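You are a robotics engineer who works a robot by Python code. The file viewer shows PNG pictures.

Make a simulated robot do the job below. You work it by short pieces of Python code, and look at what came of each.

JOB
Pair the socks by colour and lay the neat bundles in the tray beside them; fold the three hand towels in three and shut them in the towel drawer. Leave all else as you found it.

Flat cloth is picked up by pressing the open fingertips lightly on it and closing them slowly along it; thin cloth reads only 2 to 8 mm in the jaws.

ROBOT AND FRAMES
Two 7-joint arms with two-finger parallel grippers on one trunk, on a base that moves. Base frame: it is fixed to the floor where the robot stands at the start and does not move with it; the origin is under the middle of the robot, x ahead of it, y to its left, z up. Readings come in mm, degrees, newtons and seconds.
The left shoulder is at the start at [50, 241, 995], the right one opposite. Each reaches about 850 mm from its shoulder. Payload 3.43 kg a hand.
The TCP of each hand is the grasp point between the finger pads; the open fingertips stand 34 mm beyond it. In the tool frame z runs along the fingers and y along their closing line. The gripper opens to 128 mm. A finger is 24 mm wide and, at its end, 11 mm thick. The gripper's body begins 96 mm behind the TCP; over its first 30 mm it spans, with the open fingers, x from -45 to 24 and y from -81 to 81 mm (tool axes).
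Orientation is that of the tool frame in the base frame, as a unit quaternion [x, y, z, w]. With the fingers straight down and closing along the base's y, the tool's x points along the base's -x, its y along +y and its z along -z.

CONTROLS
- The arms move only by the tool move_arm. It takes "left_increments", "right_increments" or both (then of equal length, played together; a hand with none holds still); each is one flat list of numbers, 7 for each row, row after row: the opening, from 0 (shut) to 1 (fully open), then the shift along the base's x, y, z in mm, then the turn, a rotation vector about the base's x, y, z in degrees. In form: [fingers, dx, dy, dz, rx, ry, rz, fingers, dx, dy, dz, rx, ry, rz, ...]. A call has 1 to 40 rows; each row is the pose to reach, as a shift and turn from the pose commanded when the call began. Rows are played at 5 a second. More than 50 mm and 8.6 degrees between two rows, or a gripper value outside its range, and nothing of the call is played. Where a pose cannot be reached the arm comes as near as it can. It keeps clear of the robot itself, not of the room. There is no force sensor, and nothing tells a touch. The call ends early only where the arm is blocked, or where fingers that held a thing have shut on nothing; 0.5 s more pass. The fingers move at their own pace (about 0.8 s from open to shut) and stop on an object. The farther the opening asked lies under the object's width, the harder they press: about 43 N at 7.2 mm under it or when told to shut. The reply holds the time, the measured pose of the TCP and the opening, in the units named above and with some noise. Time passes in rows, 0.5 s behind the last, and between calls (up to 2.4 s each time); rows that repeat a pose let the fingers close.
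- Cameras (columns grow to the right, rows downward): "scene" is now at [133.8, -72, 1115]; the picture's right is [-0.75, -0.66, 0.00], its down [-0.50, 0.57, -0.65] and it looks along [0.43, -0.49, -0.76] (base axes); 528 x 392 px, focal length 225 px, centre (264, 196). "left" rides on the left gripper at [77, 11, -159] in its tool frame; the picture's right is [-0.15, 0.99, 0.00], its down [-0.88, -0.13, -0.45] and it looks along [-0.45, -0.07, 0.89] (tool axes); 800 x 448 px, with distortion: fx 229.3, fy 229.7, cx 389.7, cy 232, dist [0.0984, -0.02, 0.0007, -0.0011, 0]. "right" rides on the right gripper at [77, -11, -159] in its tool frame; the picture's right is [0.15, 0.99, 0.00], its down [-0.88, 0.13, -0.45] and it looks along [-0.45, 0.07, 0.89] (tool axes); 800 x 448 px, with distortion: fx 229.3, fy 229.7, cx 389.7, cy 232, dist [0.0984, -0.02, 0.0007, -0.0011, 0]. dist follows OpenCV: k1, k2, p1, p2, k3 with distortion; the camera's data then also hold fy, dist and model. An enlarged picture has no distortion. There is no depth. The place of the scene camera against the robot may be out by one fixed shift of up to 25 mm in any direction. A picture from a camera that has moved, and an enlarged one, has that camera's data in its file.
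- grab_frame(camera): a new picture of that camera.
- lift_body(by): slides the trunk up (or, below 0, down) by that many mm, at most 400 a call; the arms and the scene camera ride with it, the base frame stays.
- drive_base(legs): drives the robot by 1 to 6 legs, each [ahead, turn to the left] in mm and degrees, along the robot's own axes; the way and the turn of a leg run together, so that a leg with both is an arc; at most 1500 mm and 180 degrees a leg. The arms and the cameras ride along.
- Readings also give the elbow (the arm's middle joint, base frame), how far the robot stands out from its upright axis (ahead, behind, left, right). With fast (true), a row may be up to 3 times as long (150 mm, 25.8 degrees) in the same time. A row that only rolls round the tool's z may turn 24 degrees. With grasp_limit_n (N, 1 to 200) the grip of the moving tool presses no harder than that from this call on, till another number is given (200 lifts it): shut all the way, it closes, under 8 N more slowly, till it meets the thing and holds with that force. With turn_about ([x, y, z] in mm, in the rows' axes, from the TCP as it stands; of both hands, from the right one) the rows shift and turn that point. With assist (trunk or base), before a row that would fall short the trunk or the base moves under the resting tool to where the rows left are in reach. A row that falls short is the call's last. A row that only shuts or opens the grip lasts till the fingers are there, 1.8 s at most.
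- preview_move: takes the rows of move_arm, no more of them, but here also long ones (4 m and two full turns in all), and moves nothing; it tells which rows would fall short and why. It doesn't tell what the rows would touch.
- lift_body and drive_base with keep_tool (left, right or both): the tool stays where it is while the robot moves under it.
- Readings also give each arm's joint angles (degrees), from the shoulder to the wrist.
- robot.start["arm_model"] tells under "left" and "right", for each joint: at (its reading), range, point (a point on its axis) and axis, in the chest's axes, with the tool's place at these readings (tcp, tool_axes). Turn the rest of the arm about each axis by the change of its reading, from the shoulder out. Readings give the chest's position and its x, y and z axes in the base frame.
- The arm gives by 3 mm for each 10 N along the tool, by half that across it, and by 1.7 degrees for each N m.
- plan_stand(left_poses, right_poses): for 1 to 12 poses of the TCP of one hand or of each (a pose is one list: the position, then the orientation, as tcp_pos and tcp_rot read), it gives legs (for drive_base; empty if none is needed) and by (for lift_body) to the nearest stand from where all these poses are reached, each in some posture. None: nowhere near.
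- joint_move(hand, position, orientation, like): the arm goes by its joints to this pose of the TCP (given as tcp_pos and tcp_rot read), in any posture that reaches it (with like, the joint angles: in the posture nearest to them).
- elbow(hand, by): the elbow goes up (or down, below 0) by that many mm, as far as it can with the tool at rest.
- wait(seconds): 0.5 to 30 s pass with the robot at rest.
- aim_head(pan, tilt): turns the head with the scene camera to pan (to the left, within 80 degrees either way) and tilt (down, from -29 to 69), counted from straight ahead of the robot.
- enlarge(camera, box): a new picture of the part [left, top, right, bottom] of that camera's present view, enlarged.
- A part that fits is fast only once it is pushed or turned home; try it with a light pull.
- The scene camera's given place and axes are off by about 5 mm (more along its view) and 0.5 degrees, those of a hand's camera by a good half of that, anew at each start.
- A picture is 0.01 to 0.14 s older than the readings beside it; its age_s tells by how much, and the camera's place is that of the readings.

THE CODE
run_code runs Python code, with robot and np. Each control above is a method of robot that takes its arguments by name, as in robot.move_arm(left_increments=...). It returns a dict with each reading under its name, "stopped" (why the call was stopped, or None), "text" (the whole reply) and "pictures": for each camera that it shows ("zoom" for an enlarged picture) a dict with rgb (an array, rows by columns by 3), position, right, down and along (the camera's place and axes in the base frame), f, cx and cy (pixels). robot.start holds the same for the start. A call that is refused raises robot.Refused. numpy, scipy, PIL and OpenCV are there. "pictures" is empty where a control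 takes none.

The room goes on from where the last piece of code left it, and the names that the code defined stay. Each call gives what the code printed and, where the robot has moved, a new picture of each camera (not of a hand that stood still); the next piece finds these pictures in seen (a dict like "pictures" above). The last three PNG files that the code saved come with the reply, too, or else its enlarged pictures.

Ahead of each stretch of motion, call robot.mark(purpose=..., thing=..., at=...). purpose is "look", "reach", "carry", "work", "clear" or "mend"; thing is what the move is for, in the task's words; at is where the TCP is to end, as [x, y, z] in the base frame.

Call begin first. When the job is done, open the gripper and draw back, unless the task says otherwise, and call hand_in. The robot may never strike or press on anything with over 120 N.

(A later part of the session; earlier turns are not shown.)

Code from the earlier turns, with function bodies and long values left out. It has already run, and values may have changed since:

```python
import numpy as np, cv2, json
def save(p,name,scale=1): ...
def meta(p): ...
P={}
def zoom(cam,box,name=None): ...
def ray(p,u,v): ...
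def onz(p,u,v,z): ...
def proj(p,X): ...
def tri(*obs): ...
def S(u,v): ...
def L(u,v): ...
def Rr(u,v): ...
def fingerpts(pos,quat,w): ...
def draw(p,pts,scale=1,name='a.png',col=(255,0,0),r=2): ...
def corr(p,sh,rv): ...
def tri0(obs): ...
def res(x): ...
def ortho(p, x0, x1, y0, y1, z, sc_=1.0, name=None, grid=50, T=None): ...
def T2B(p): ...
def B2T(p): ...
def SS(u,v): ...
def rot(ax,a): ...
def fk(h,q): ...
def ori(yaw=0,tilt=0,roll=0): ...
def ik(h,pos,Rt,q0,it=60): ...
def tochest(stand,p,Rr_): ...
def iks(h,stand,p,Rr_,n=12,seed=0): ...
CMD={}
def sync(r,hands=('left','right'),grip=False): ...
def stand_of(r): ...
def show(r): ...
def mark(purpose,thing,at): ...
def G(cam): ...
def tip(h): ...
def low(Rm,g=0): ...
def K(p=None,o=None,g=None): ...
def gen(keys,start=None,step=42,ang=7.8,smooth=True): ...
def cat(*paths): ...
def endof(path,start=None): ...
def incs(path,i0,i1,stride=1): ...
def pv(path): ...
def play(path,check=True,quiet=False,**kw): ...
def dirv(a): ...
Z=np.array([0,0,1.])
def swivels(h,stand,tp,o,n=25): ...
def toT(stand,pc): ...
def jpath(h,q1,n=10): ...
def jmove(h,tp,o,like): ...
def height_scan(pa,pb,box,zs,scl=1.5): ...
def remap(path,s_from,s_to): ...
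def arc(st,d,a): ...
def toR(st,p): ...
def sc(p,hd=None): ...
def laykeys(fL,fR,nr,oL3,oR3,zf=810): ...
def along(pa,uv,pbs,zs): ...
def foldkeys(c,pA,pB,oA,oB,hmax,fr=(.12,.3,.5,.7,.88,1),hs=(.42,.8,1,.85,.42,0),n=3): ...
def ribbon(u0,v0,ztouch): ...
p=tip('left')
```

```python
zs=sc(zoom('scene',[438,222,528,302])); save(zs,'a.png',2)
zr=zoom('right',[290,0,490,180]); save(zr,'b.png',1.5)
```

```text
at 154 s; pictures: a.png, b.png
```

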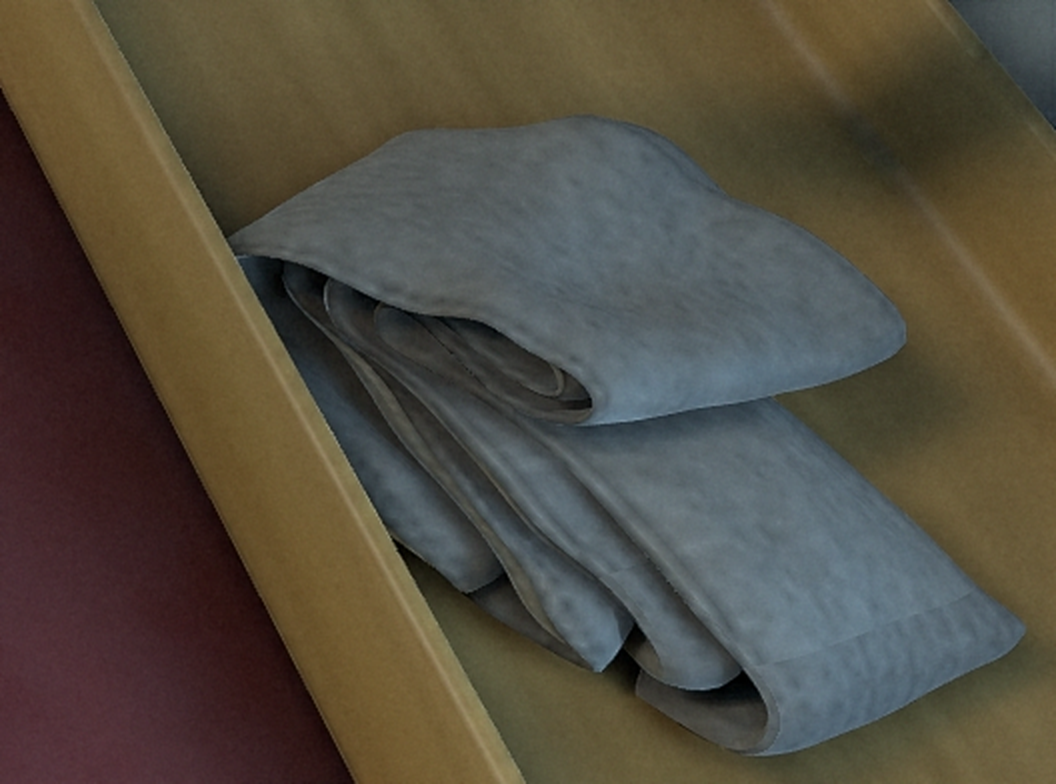

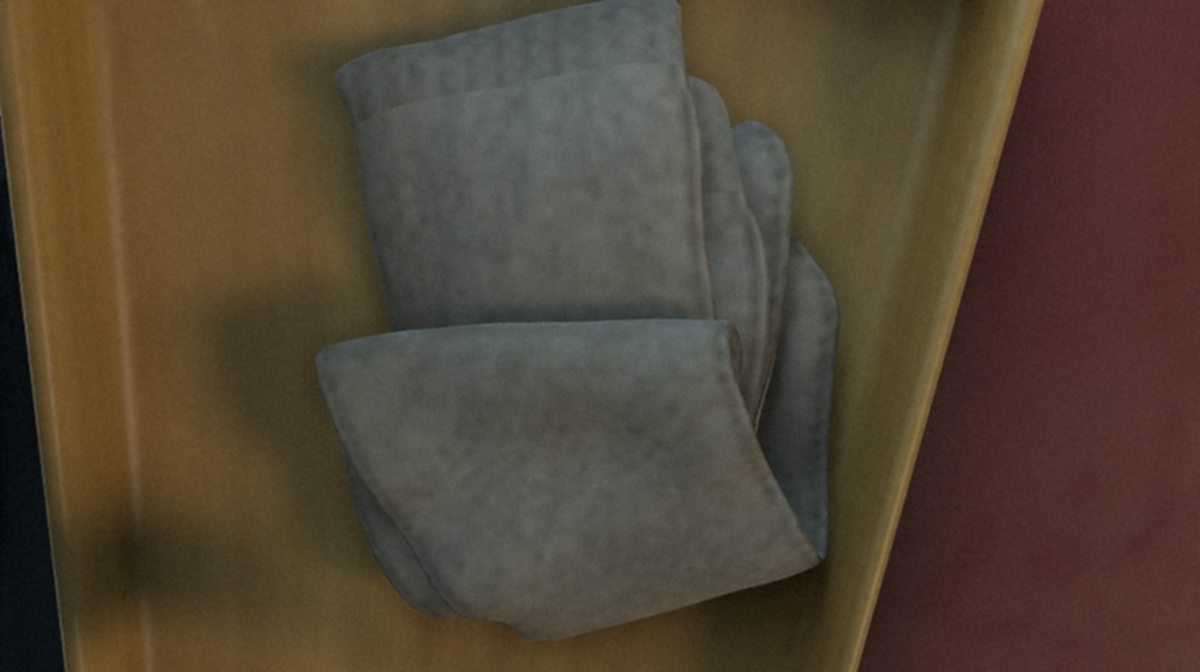

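```python
def T3(*obs):
    X,e=tri(*obs); return B2T(X),e
for n,a_,b_ in [('heelL',(594,412),(728,322)),('heelR',(905,335),(317,356)),('noseL',(232,245),(822,560)),('cuffband L',(752,668),(683,63)),('cuffband R',(968,596),(357,118)),('cuffR',(1024,630),(336,72))]:
    print(n,*T3((zs,a_[0]/2,a_[1]/2),(zr,b_[0]/1.5,b_[1]/1.5)))
```

```text
heelL [ 603.4 -387.2  848.3] [0.0, 0.0]
heelR [ 623.1 -479.2  834.4] [0.0, 0.0]
noseL [ 651.2 -349.2  828. ] [0.4, 0.4]
cuffband L [ 557.  -404.6  829.5] [0.2, 0.2]
cuffband R [ 573.8 -476.2  813.1] [0.1, 0.1]
cuffR [ 566.3 -480.8  814.8] [0.1, 0.1]
at 154 s; pictures: none, as the robot has not moved
```

```python
E=np.array([613,-431,0.]); nE=dirv(12)
mark('mend','grey sock bundle',E+30*nE+Z*861)
oE=ori(102,-6,-2)
r=play(gen([dict(R=K(E+14*nE+Z*885,oE,48),n=6),dict(R=K(E+14*nE+Z*827),n=4)]))
_=zoom('scene',[438,222,528,302],'a.png');_=zoom('right',[290,110,490,260],'b.png')
```

```text
preview 18 rows, stride 1 : every row is in reach
t 158.0 stopped None stand [ 285.1   79.3   -9.9 1195. ]
  left [730.1 339.2 969.1] d [ 0.1 -0.8  0.1] ang 0.3 grip 39.4 elbow [ 539.  569. 1230.] q [ 111.   71. -112.  116.  -85.   85.  -56.]
  right [ 625.1 -425.2  861.1] d [ 0.3 -0.4  0.3] ang 0.1 grip 48.2 elbow [ 327. -476. 1158.] q [ 64.  76. -78. 104.  74. -77. -82.]
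at 158 s; pictures: scene, right, a.png, b.png
```

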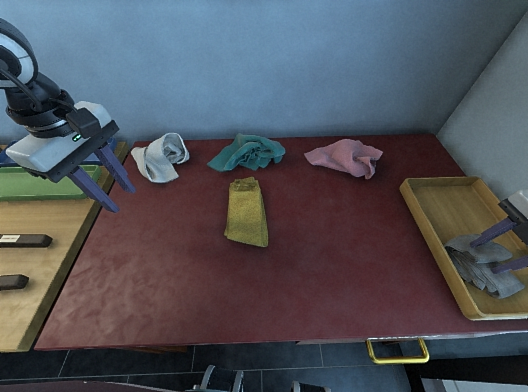

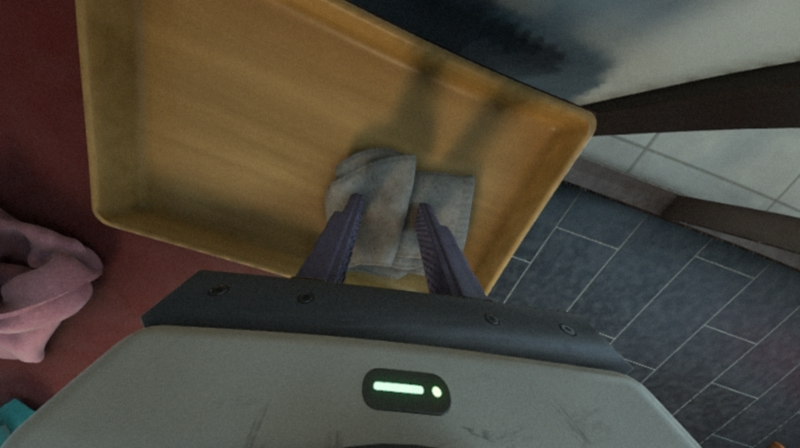

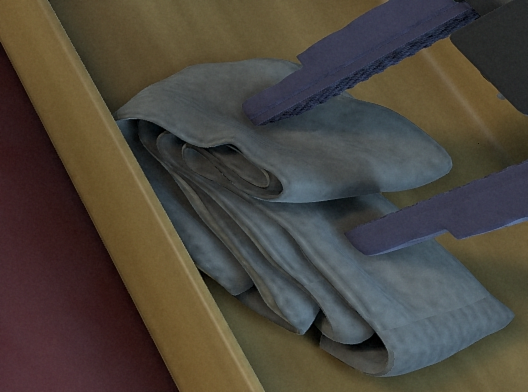

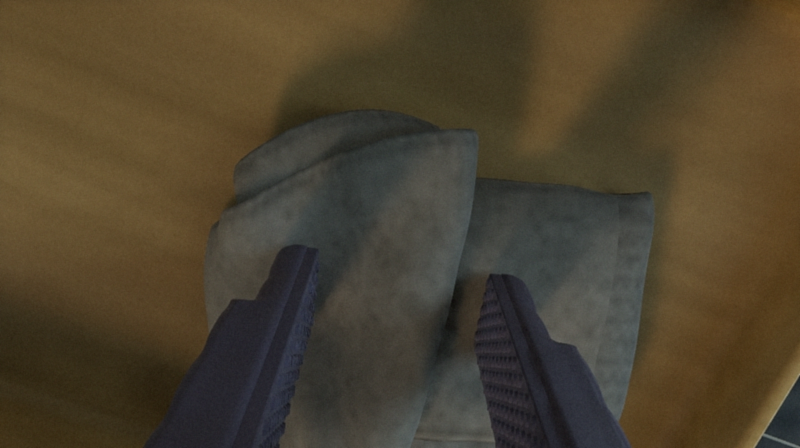

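```python
r=play(gen([dict(R=K(E+14*nE+Z*823),n=2),dict(R=K(E+30*nE+Z*823,ori(102,-6,-4),15),n=7),dict(R=K(E+33*nE+Z*823,None,0),n=2),dict(n=1)],smooth=False))
_=zoom('scene',[438,222,528,302],'a.png');_=zoom('right',[290,110,490,260],'b.png')
```

```text
preview 12 rows, stride 1 : every row is in reach
t 160.7 stopped None stand [ 285.    79.3   -9.9 1195. ]
  left [730.  339.3 968.9] d [ 0.  -0.7 -0.1] ang 0.3 grip 39.4 elbow [ 539.  569. 1230.] q [ 111.   71. -112.  116.  -85.   85.  -56.]
  right [ 641.8 -422.1  857.5] d [-0.4 -1.   0.8] ang 0.4 grip 8.2 elbow [ 337. -474. 1153.] q [ 63.  74. -77. 102.  74. -76. -82.]
at 161 s; pictures: scene, right, a.png, b.png
```

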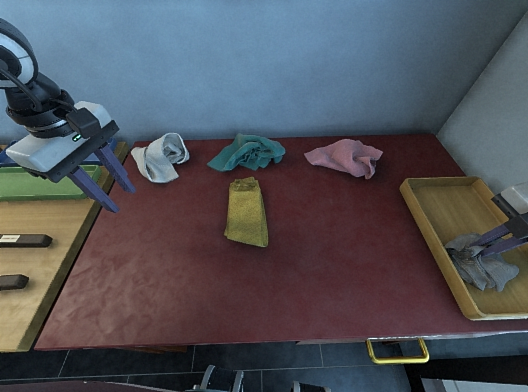

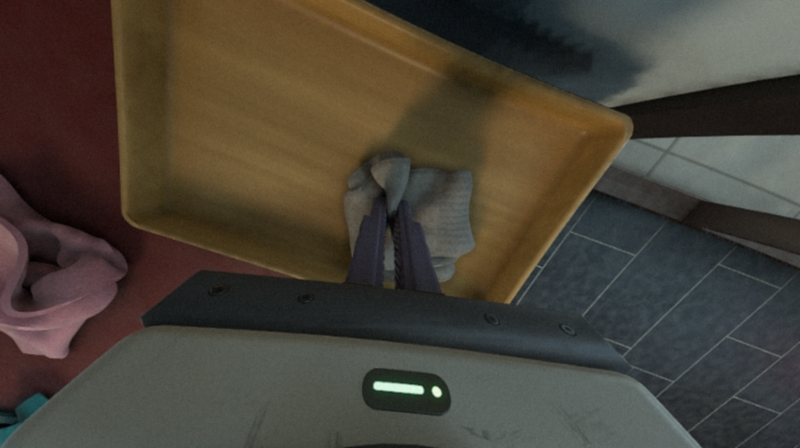

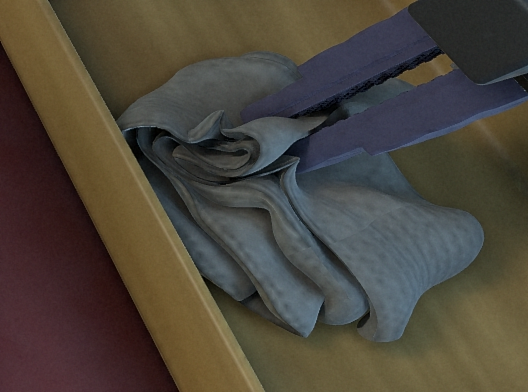

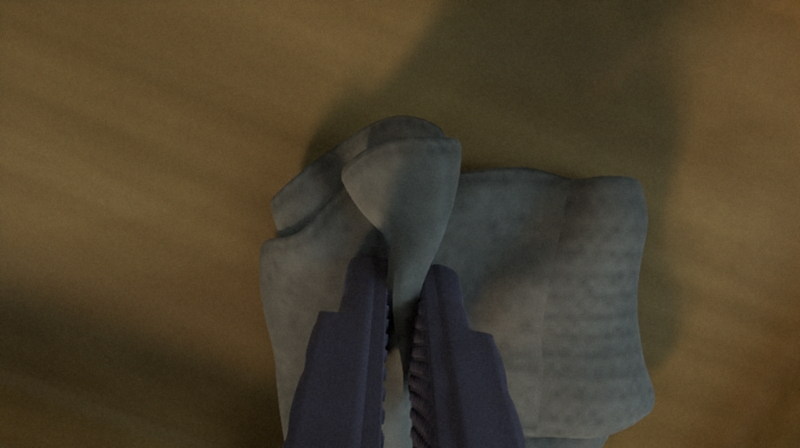

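```python
mark('mend','grey sock bundle',[610,-430,1040])
p=tip('right')
r=play(gen([dict(R=K(p+[8,0,50],ori(98,-10,-4)),n=3),dict(R=K(p+[-5,-3,130],ori(92,-18,-4)),n=3),dict(R=K([615,-430,1005],ori(90,-22,-4)),n=3)]))
_=zoom('scene',[418,190,528,310],'a.png');_=zoom('right',[270,100,510,280],'b.png')
```

```text
preview 9 rows, stride 1 : every row is in reach
t 162.9 stopped None stand [ 285.    79.3   -9.9 1195. ]
  left [730.1 339.2 968.9] d [ 0.1 -0.8 -0.1] ang 0.3 grip 39.4 elbow [ 539.  569. 1230.] q [ 111.   71. -112.  116.  -85.   85.  -56.]
  right [ 612.5 -417.7 1036.7] d [-0.2 -0.4  0.3] ang 0.1 grip 8.0 elbow [ 343. -476. 1185.] q [  80.   74.  -66.  118.   72. -111.  -63.]
at 163 s; pictures: scene, right, a.png, b.png
```

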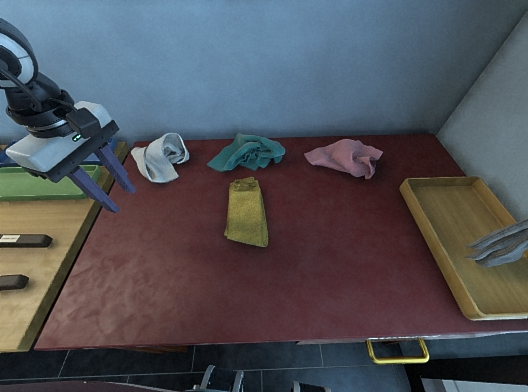

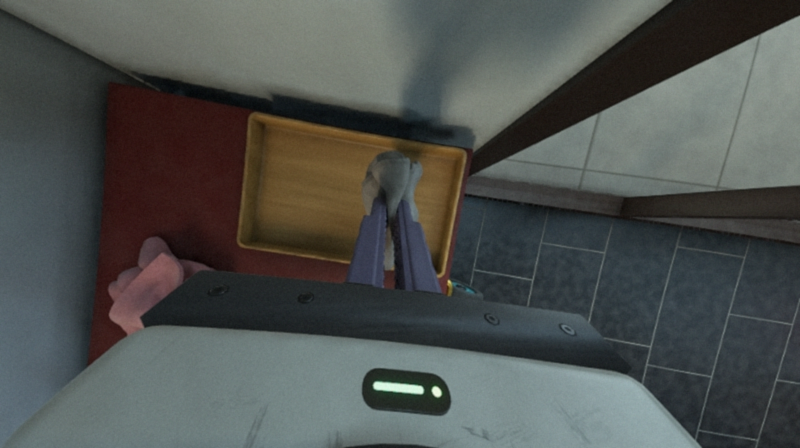

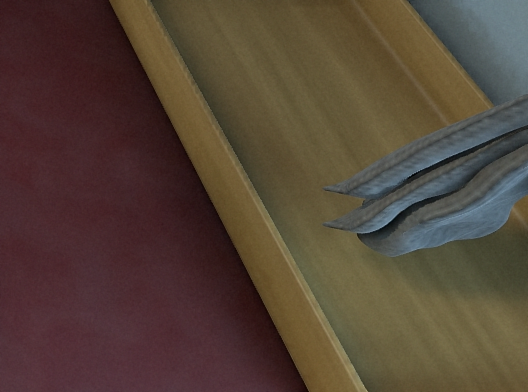

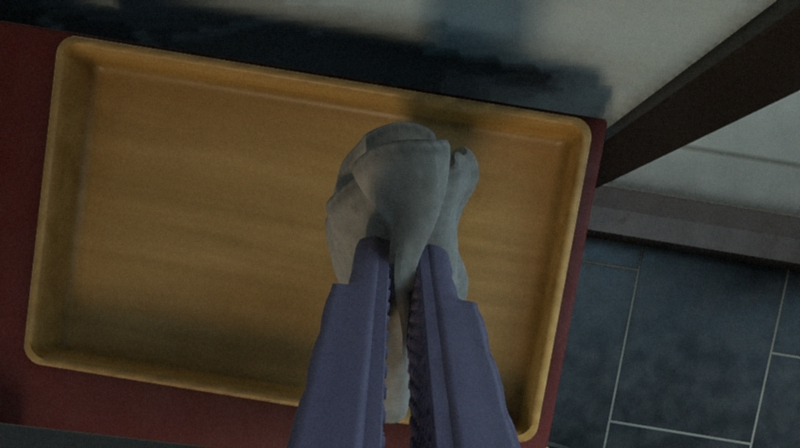

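```python
mark('mend','grey sock bundle',[745,-430,856])
pts=[([560,-432,1003],(90,-22,0)),([580,-432,980],(90,-22,3)),([628,-432,948],(94,-20,6)),([678,-432,900],(102,-16,9)),([722,-432,850],(110,-10,12)),([748,-432,820],(114,-6,14))]
r=play(gen([dict(R=K(p_,ori(*o_)),n=3) for p_,o_ in pts]))
_=zoom('scene',[418,180,528,310],'a.png');_=zoom('right',[330,60,650,300],'b.png')
```

```text
preview 18 rows, stride 1 : every row is in reach
t 167.4 stopped None stand [ 285.    79.3   -9.9 1195.3]
  left [730.  339.4 969. ] d [-0.  -0.6 -0. ] ang 0.1 grip 39.4 elbow [ 539.  569. 1232.] q [ 112.   71. -113.  116.  -85.   85.  -56.]
  right [ 753.8 -425.8  854.3] d [-0.3 -0.3  1.5] ang 0.5 grip 8.2 elbow [ 499. -392. 1122.] q [  72.   40.  -78.   56.   68.  -95. -107.]
at 168 s; pictures: scene, right, a.png, b.png
```

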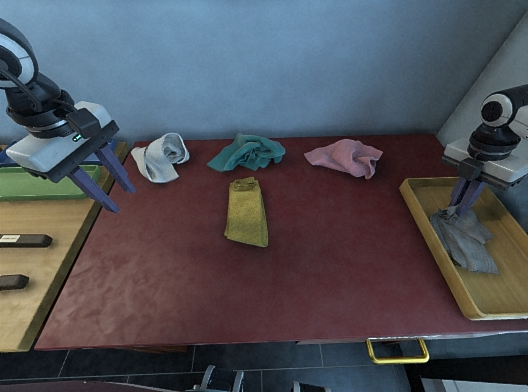

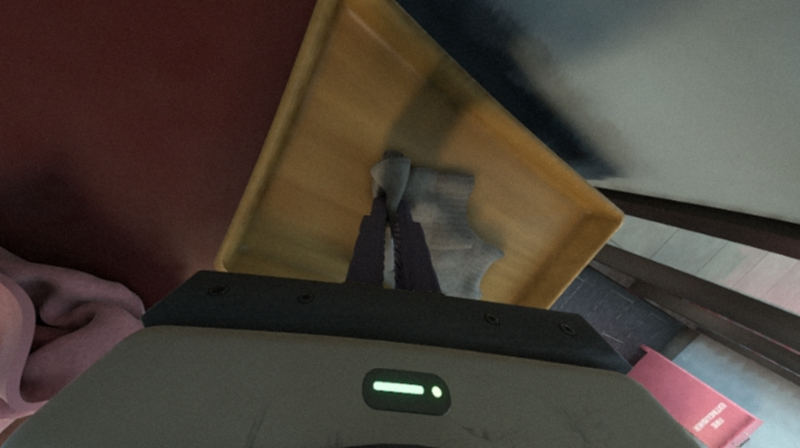

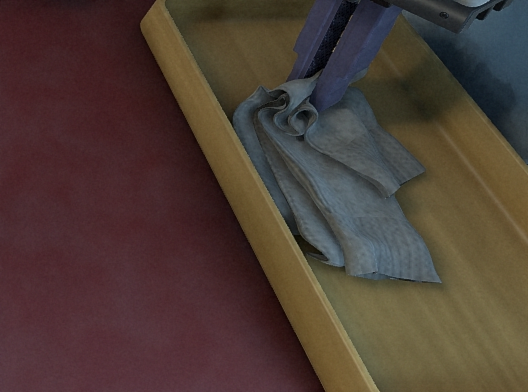

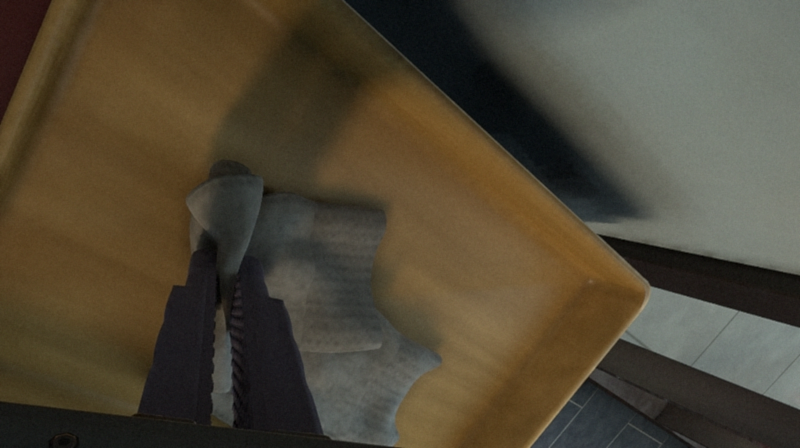

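```python
mark('mend','grey sock cuff',[690,-435,930])
p=tip('right'); e25=dirv(24)
r=play(gen([dict(R=K(p+12*e25+[0,0,1],None,32),n=3),dict(R=K(p+16*e25+[0,0,45],ori(108,-5,8),34),n=3),dict(R=K([705,-432,895],ori(40,0,0),46),n=8)]))
zs=sc(zoom('scene',[418,185,528,295],'a.png'));zr=G('right')
_=ortho(zr,540,850,-540,-320,815,3,'b.png',T=T2B);_=ortho(zs,540,850,-540,-320,815,3,'c.png',T=T2B)
```

```text
preview 15 rows, stride 1 : every row is in reach
t 171.4 stopped None stand [ 285.    79.3   -9.9 1195.5]
  left [730.1 339.3 968.8] d [ 0.1 -0.7 -0.2] ang 0.3 grip 39.4 elbow [ 539.  569. 1232.] q [ 112.   71. -113.  116.  -85.   85.  -56.]
  right [ 704.7 -431.8  929.1] d [-0.3  0.2  0.1] ang 0.1 grip 46.2 elbow [ 405. -456. 1144.] q [ 69.  61. -65.  82.  79. -95. -32.]
at 171 s; pictures: scene, right, a.png, b.png, c.png
```

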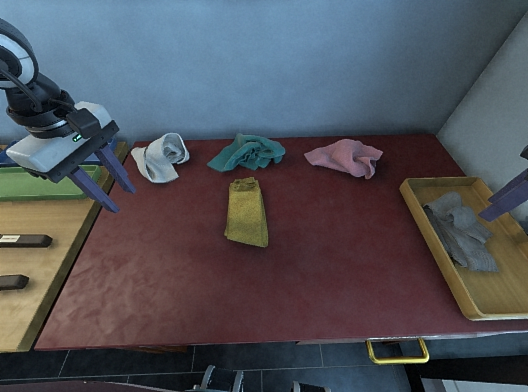

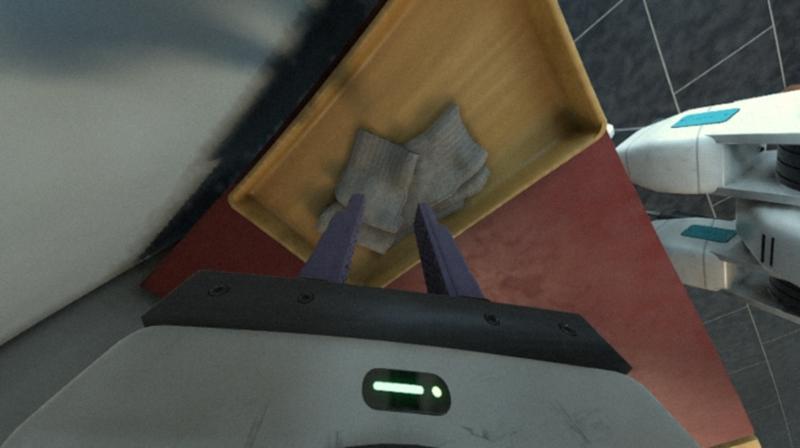

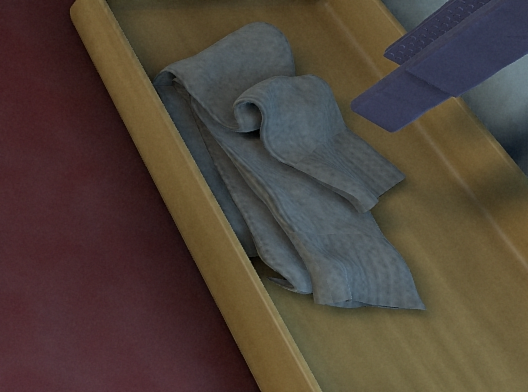

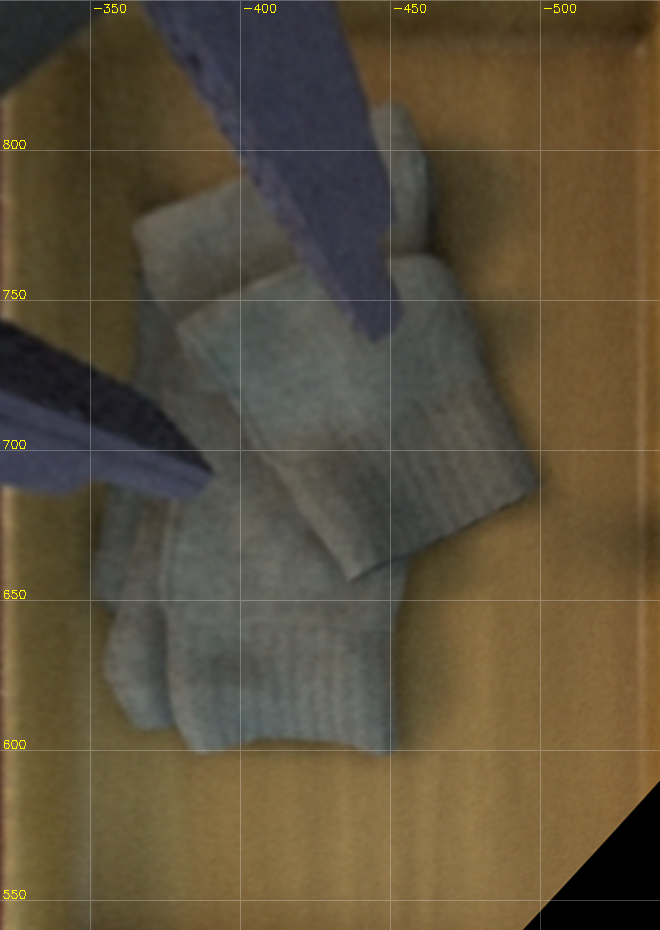

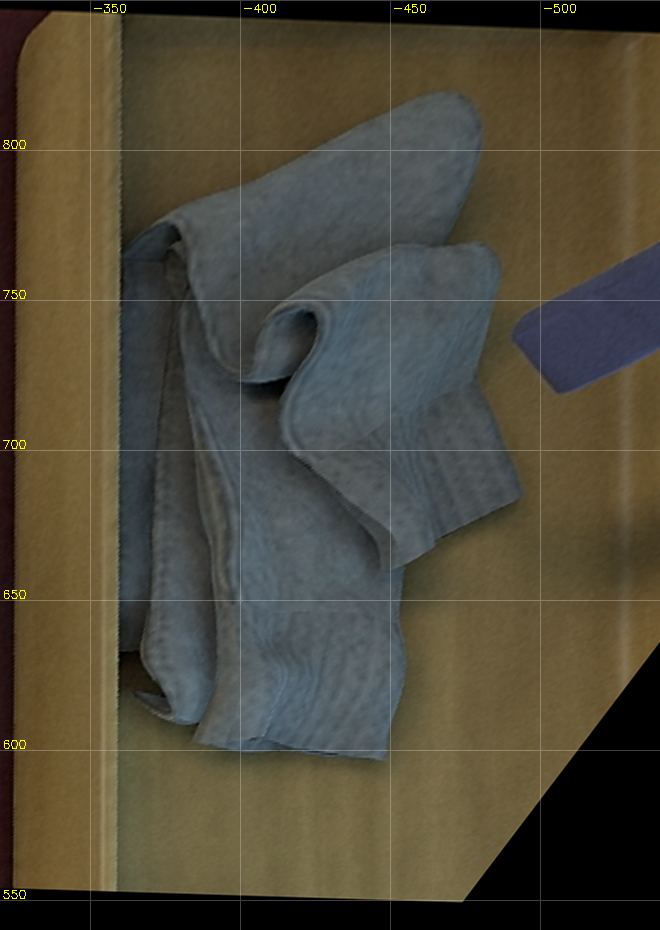

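```python
E=np.array([795,-410,0.]); nE=dirv(204)
mark('mend','grey sock bundle',E+28*nE+Z*845)
oE=ori(114,-3,7)
r=play(gen([dict(R=K(E+7*nE+Z*875,oE,36),n=6),dict(R=K(E+7*nE+Z*835),n=2),dict(R=K(E+11*nE+Z*822,None,42),n=2),dict(R=K(E+11*nE+Z*810.5),n=2)]))
_=zoom('scene',[418,185,528,295],'a.png');_=zoom('right',[290,110,490,260],'b.png')
```

```text
preview 16 rows, stride 1 : every row is in reach
t 175.1 stopped None stand [ 285.    79.3   -9.9 1195. ]
  left [730.1 339.4 968.9] d [ 0.1 -0.6 -0.1] ang 0.3 grip 39.4 elbow [ 539.  569. 1231.] q [ 112.   71. -113.  116.  -85.   85.  -56.]
  right [ 788.1 -411.5  845.3] d [ 0.1 -0.3  1.1] ang 0.3 grip 42.2 elbow [ 512. -378. 1119.] q [  72.   36.  -76.   49.   72.  -89. -112.]
at 175 s; pictures: scene, right, a.png, b.png
```

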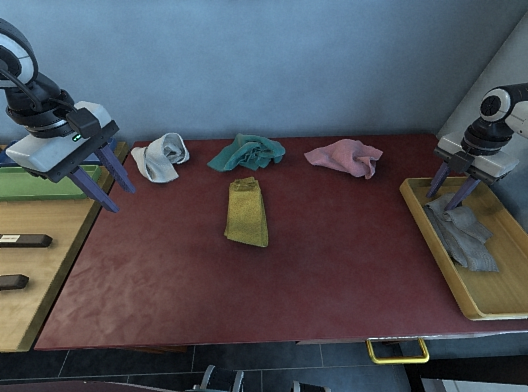

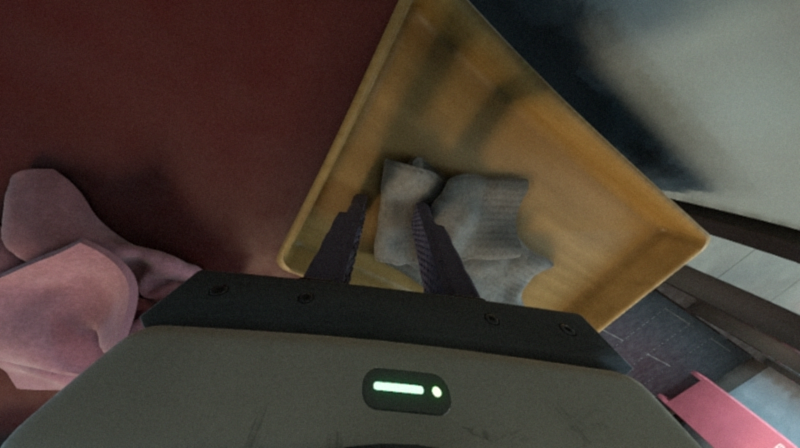

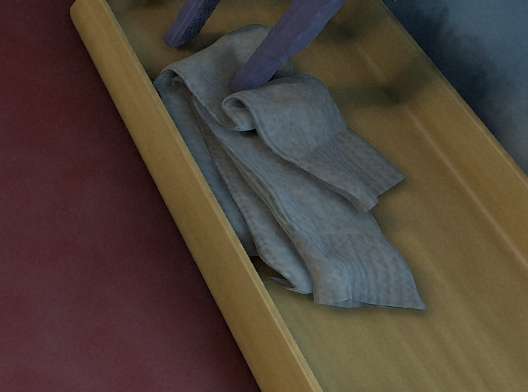

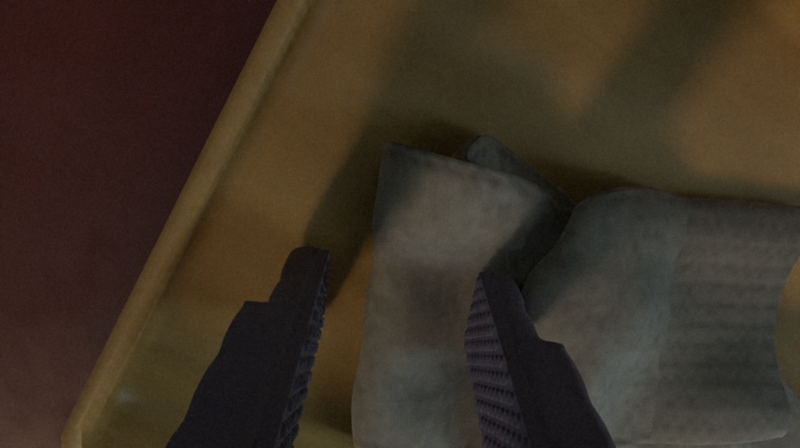

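```python
r=play(gen([dict(R=K(E+15*nE+Z*818,None,50),n=2),dict(R=K(E+16*nE+Z*810.5,ori(114,-3,6),52),n=2),dict(R=K(E+29*nE+Z*810.3,ori(114,-3,10),26),n=5),dict(R=K(E+35*nE+Z*810.3,ori(114,-3,12),13),n=3),dict(R=K(E+37*nE+Z*810.5,None,0),n=2),dict(n=1)],smooth=False))
_=zoom('right',[290,110,490,260],'b.png')
p=tip('right')
r=play(gen([dict(R=K(p+[-25,-3,50],ori(108,-7,8)),n=3),dict(R=K(p+[-90,-20,130],ori(96,-13,3)),n=3),dict(R=K([615,-432,990],ori(90,-16,0)),n=3)]))
_=zoom('scene',[418,190,528,310],'a.png');_=zoom('right',[270,100,510,280],'c.png')
```

```text
preview 15 rows, stride 1 : every row is in reach
t 178.4 stopped None stand [ 285.    79.3   -9.9 1195. ]
  left [729.9 339.5 968.9] d [-0.1 -0.5 -0.1] ang 0.3 grip 39.4 elbow [ 539.  569. 1231.] q [ 112.   71. -113.  116.  -85.   85.  -56.]
  right [ 768.  -420.5  845.5] d [1.1 0.1 1.8] ang 0.4 grip 6.8 elbow [ 512. -378. 1119.] q [  72.   36.  -77.   49.   70.  -93. -111.]
preview 9 rows, stride 1 : every row is in reach
t 180.7 stopped None stand [ 285.    79.3   -9.9 1195.2]
  left [730.2 339.1 968.9] d [ 0.2 -0.9 -0.1] ang 0.3 grip 39.4 elbow [ 539.  569. 1232.] q [ 112.   71. -113.  116.  -85.   85.  -56.]
  right [ 614.6 -423.6 1022.6] d [-0.4 -1.  -0.1] ang 0.1 grip 6.8 elbow [ 347. -476. 1183.] q [  79.   74.  -67.  112.   77. -110.  -67.]
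at 181 s; pictures: scene, right, b.png, a.png, c.png
```

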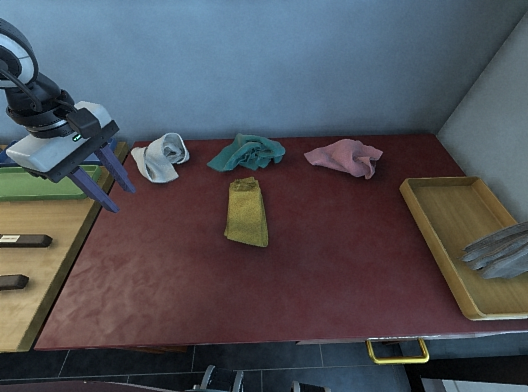

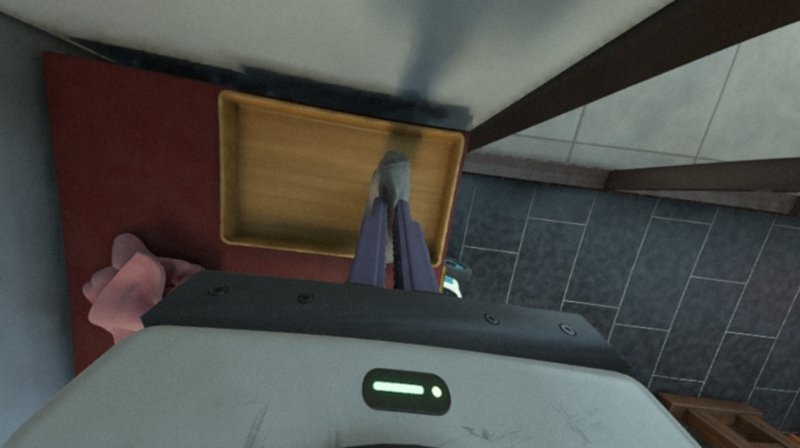

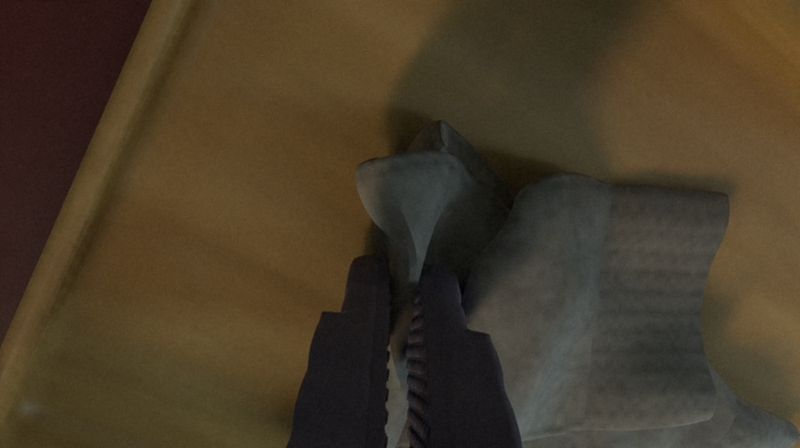

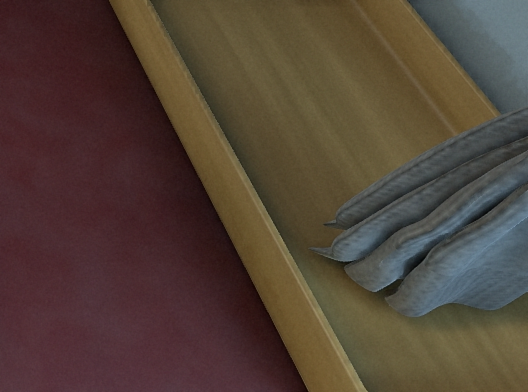

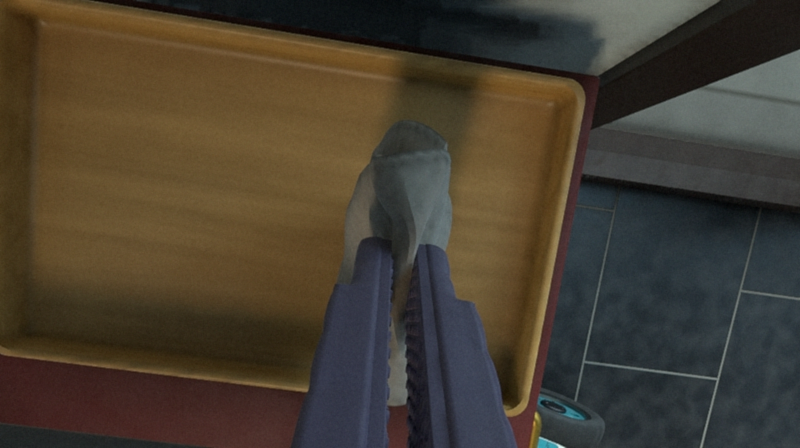

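```python
mark('carry','grey sock bundle',[725,-435,862])
pts=[([600,-438,1002],(90,-16,0),2),([632,-440,982],(90,-16,3),2),([692,-440,950],(94,-15,6),3),([755,-440,926],(98,-14,8),3),([803,-440,906],(96,-14,4),3)]
r=play(gen([dict(R=K(p_,ori(*o_)),n=n_) for p_,o_,n_ in pts]))
_=zoom('scene',[400,160,510,280],'a.png');_=zoom('right',[290,100,530,280],'c.png')
```

```text
preview 13 rows, stride 1 : every row is in reach
t 184.0 stopped None stand [ 285.    79.3   -9.9 1194.9]
  left [730.2 339.1 968.9] d [ 0.2 -0.9 -0.1] ang 0.3 grip 39.4 elbow [ 539.  569. 1231.] q [ 112.   71. -113.  116.  -85.   85.  -56.]
  right [ 804.5 -432.3  938.7] d [-0.  -0.8 -0.2] ang 0.3 grip 6.8 elbow [ 515. -385. 1155.] q [ 80.  38. -74.  55.  64. -97. -91.]
at 184 s; pictures: scene, right, a.png, c.png
```

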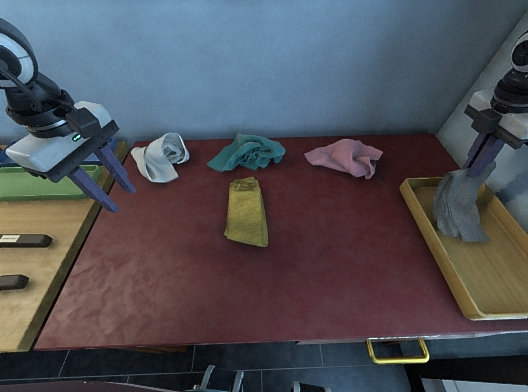

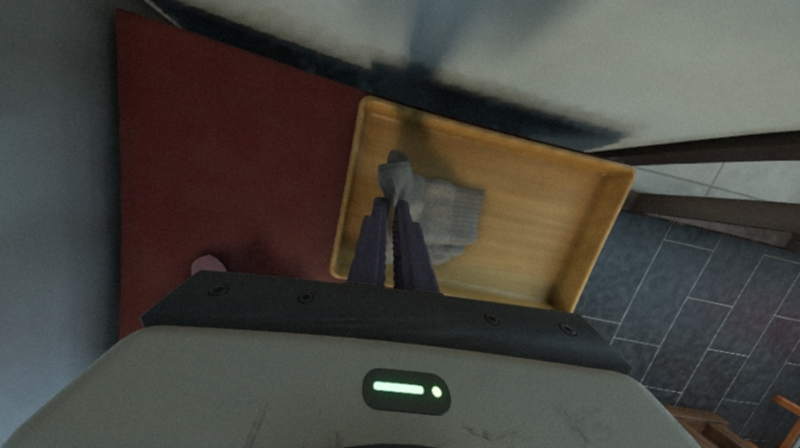

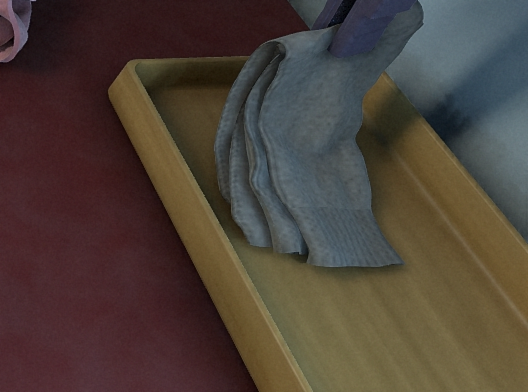

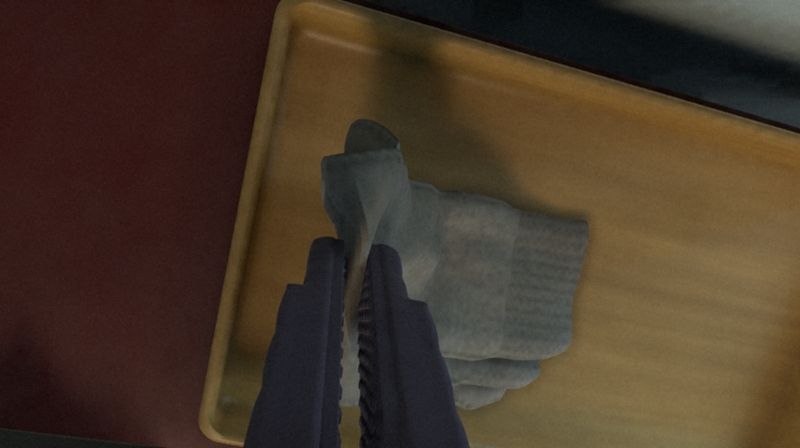

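```python
mark('work','fold the grey bundle',[720,-430,862])
pts=[([797,-438,890],(86,-12,-8),3),([776,-436,874],(76,-8,-20),3),([752,-435,858],(69,-4,-30),3),([738,-435,838],(67,-2,-36),3)]
r=play(gen([dict(R=K(p_,ori(*o_)),n=n_) for p_,o_,n_ in pts]))
_=zoom('scene',[400,160,510,280],'a.png');_=zoom('right',[290,100,530,280],'c.png')
```

```text
preview 12 rows, stride 1 : every row is in reach
t 187.0 stopped None stand [ 285.    79.3   -9.9 1195.2]
  left [730.1 339.2 968.9] d [ 0.1 -0.8 -0.1] ang 0.3 grip 39.4 elbow [ 539.  569. 1232.] q [ 112.   71. -113.  116.  -85.   85.  -56.]
  right [ 720.1 -427.1  865.5] d [ 0.1 -0.8  0. ] ang 0.2 grip 6.8 elbow [ 325. -473. 1136.] q [ 50.  74. -70. 109.  41. -56. -28.]
at 187 s; pictures: scene, right, a.png, c.png
```

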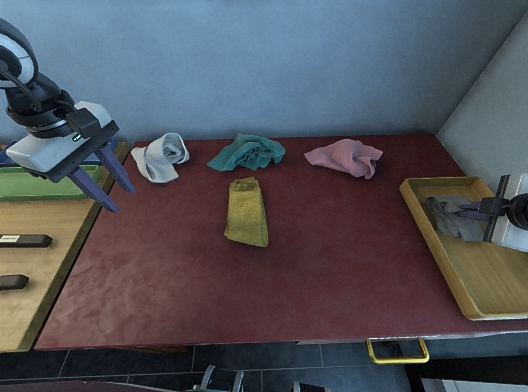

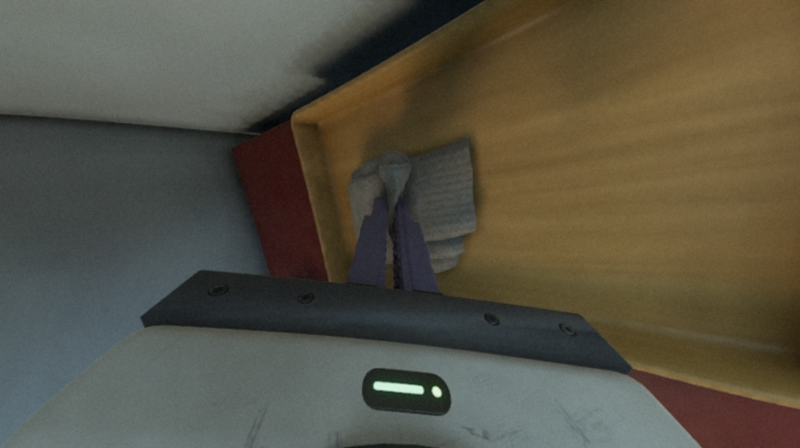

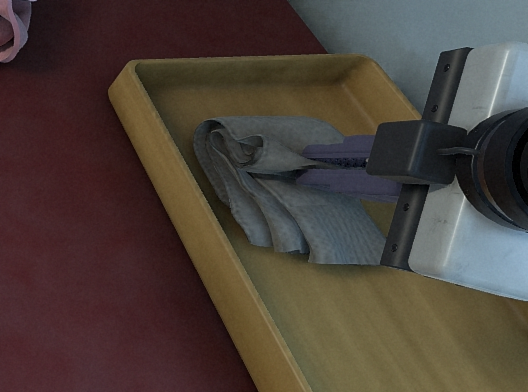

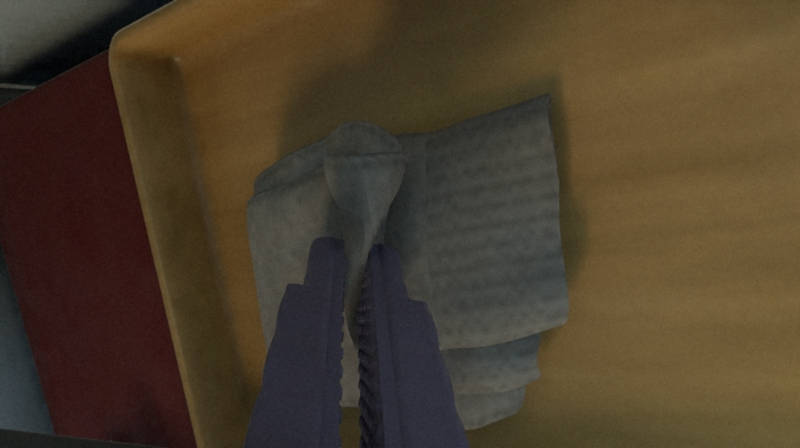

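```python
r=play(gen([dict(R=K([727,-433,840],ori(67,-2,-40)),n=2),dict(R=K([723,-433,828]),n=2)]),quiet=True)
def release_flap(h,to,o_to,g_to):
    c='L' if h=='left' else 'R'
    p=tip(h); o=CMD[h][1]; zt=o.apply([0,0,1]); yt=o.apply([0,1,0]); up_=yt if yt[2]>0 else -yt; hz=-np.array([zt[0],zt[1],0]); hz/=np.linalg.norm(hz)
    return gen([{c:K(p+up_*7+Z*1.5,None,20),'n':3},{c:K(p+up_*7-zt*22+9*hz),'n':3},{c:K(p-zt*55+16*hz+Z*5),'n':2},{c:K(to,o_to,g_to),'n':6}])
mark('clear','grey sock bundle',[700,-360,950])
r=play(release_flap('right',[700,-360,915],ori(72,0,-12),44))
_=zoom('scene',[400,160,510,280],'a.png');_=zoom('right',[220,0,500,200],'b.png')
```

```text
preview 4 rows, stride 1 : every row is in reach
preview 14 rows, stride 1 : every row is in reach
t 194.4 stopped None stand [ 285.    79.3   -9.9 1195.5]
  left [730. 339. 969.] d [-0. -1. -0.] ang 0.3 grip 39.4 elbow [ 539.  569. 1232.] q [ 112.   71. -113.  116.  -85.   85.  -56.]
  right [ 693.2 -358.2  948.2] d [-0.  -0.3 -0.1] ang 0.1 grip 43.8 elbow [ 374. -465. 1146.] q [ 65.  67. -63. 108.  74. -88. -44.]
at 194 s; pictures: scene, right, a.png, b.png
```

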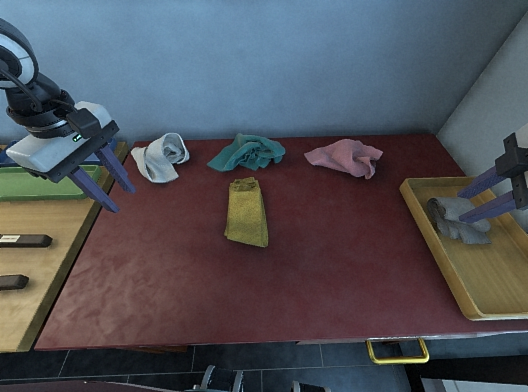

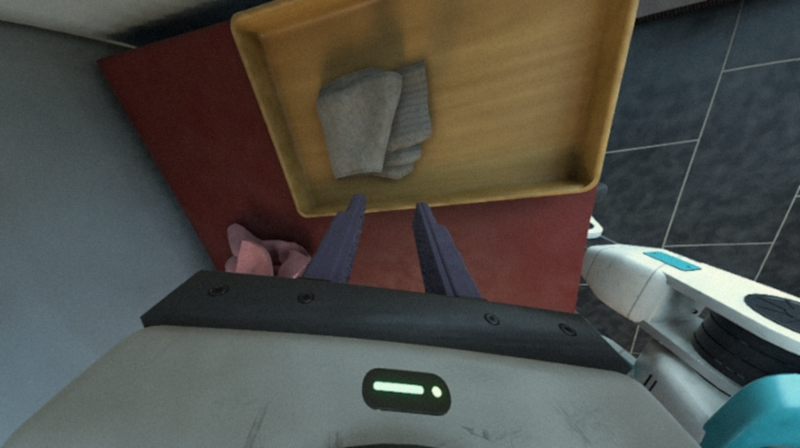

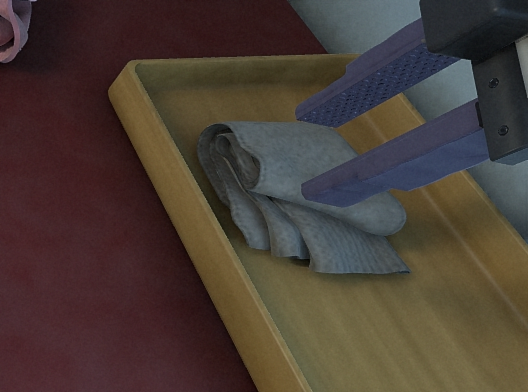

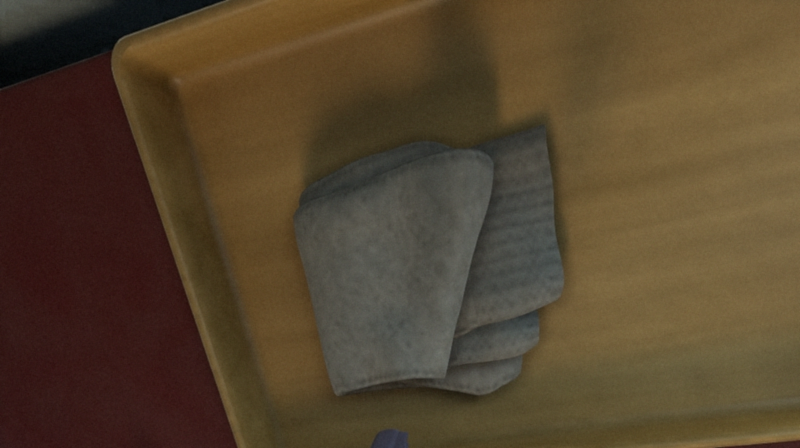

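```python
E=np.array([686,95,0.]); nE=dirv(-15.5)
mark('reach','yellow pair',E+32*nE+Z*839)
path=gen([dict(R=K(E+14*nE+[0,-50,885],ori(74.5,6,-7),46),n=9),dict(R=K(E+14*nE+Z*830),n=3),dict(R=K(E+14*nE+Z*805.2),n=3)])
r=play(path)
_=zoom('right',[290,110,490,260],'a.png')
```

```text
preview 19 rows, stride 1 : every row is in reach
t 198.6 stopped None stand [ 285.    79.3   -9.9 1196.1]
  left [730.  339.2 969. ] d [ 0.  -0.8 -0. ] ang 0.3 grip 39.4 elbow [ 539.  569. 1232.] q [ 112.   71. -113.  116.  -85.   84.  -56.]
  right [694.6  88.7 839.4] d [ 0.1 -0.3  0.6] ang 0.3 grip 43.8 elbow [ 564. -211. 1047.] q [ 61.   3. -82.  91.  54. -91.   0.]
at 199 s; pictures: scene, right, a.png
```

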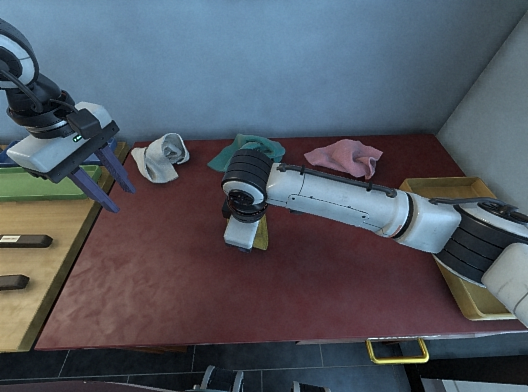

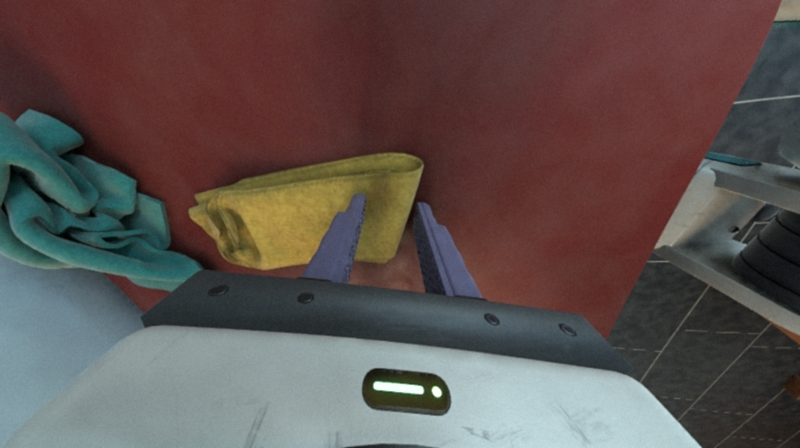

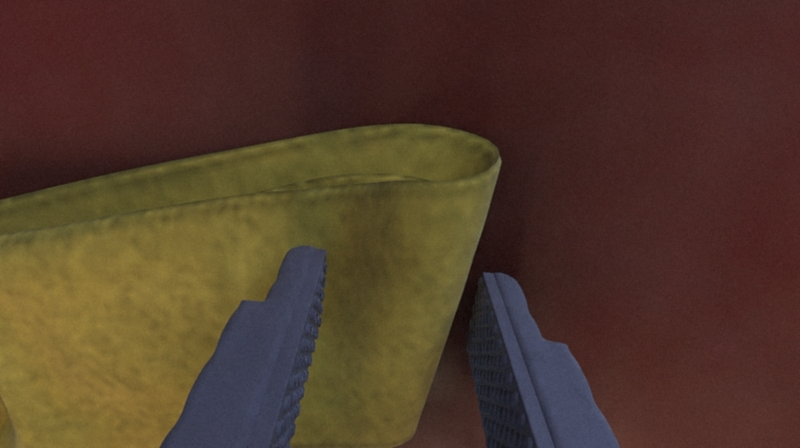

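```python
r=play(gen([dict(R=K(E+23*nE+Z*805,ori(74.5,5,-10),26),n=4),dict(R=K(E+29*nE+Z*804.8,ori(74.5,4,-13),13),n=3),dict(R=K(E+31*nE+Z*805,None,0),n=2),dict(n=1)],smooth=False))
_=zoom('right',[290,110,490,260],'a.png')
p=tip('right')
carry=gen([dict(R=K(p+[25,0,60],ori(78,-2,-13)),n=3),dict(R=K(p+[40,-15,160],ori(85,-8,-13)),n=4),dict(R=K([680,-120,1020],ori(90,-13,-13)),n=4),dict(R=K([520,-370,1030],ori(90,-14,-16)),n=7),dict(R=K([485,-438,1012],ori(90,-14,-14)),n=3)])
lay=gen([dict(R=K(p_,ori(*o_)),n=n_) for p_,o_,n_ in [([505,-440,992],(90,-14,-8),2),([550,-440,968],(90,-14,-2),2),([605,-440,938],(94,-14,4),3),([655,-440,908],(96,-13,4),3)]],start=endof(carry))
pv(cat(carry,lay))
```

```text
preview 10 rows, stride 1 : every row is in reach
t 201.2 stopped None stand [ 285.    79.3   -9.9 1196. ]
  left [729.8 339.2 969.1] d [-0.2 -0.8  0.1] ang 0.3 grip 39.4 elbow [ 539.  569. 1232.] q [ 112.   71. -113.  116.  -85.   84.  -56.]
  right [707.6  86.3 839.2] d [-0.3 -0.2  1.2] ang 0.3 grip 7.8 elbow [ 568. -203. 1052.] q [ 62.   1. -84.  91.  49. -91.   2.]
preview 35 rows, stride 1 : right hand would fall short: row 21, 22 (row 21: joint 4 at its end (1 is at the shoulder); short by 36.0 mm and 1.0 degrees; another posture of the arm reaches the last pose; with assist the robot looks for a place from which the rows are in reach)
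at 201 s; pictures: scene, right, a.png
```

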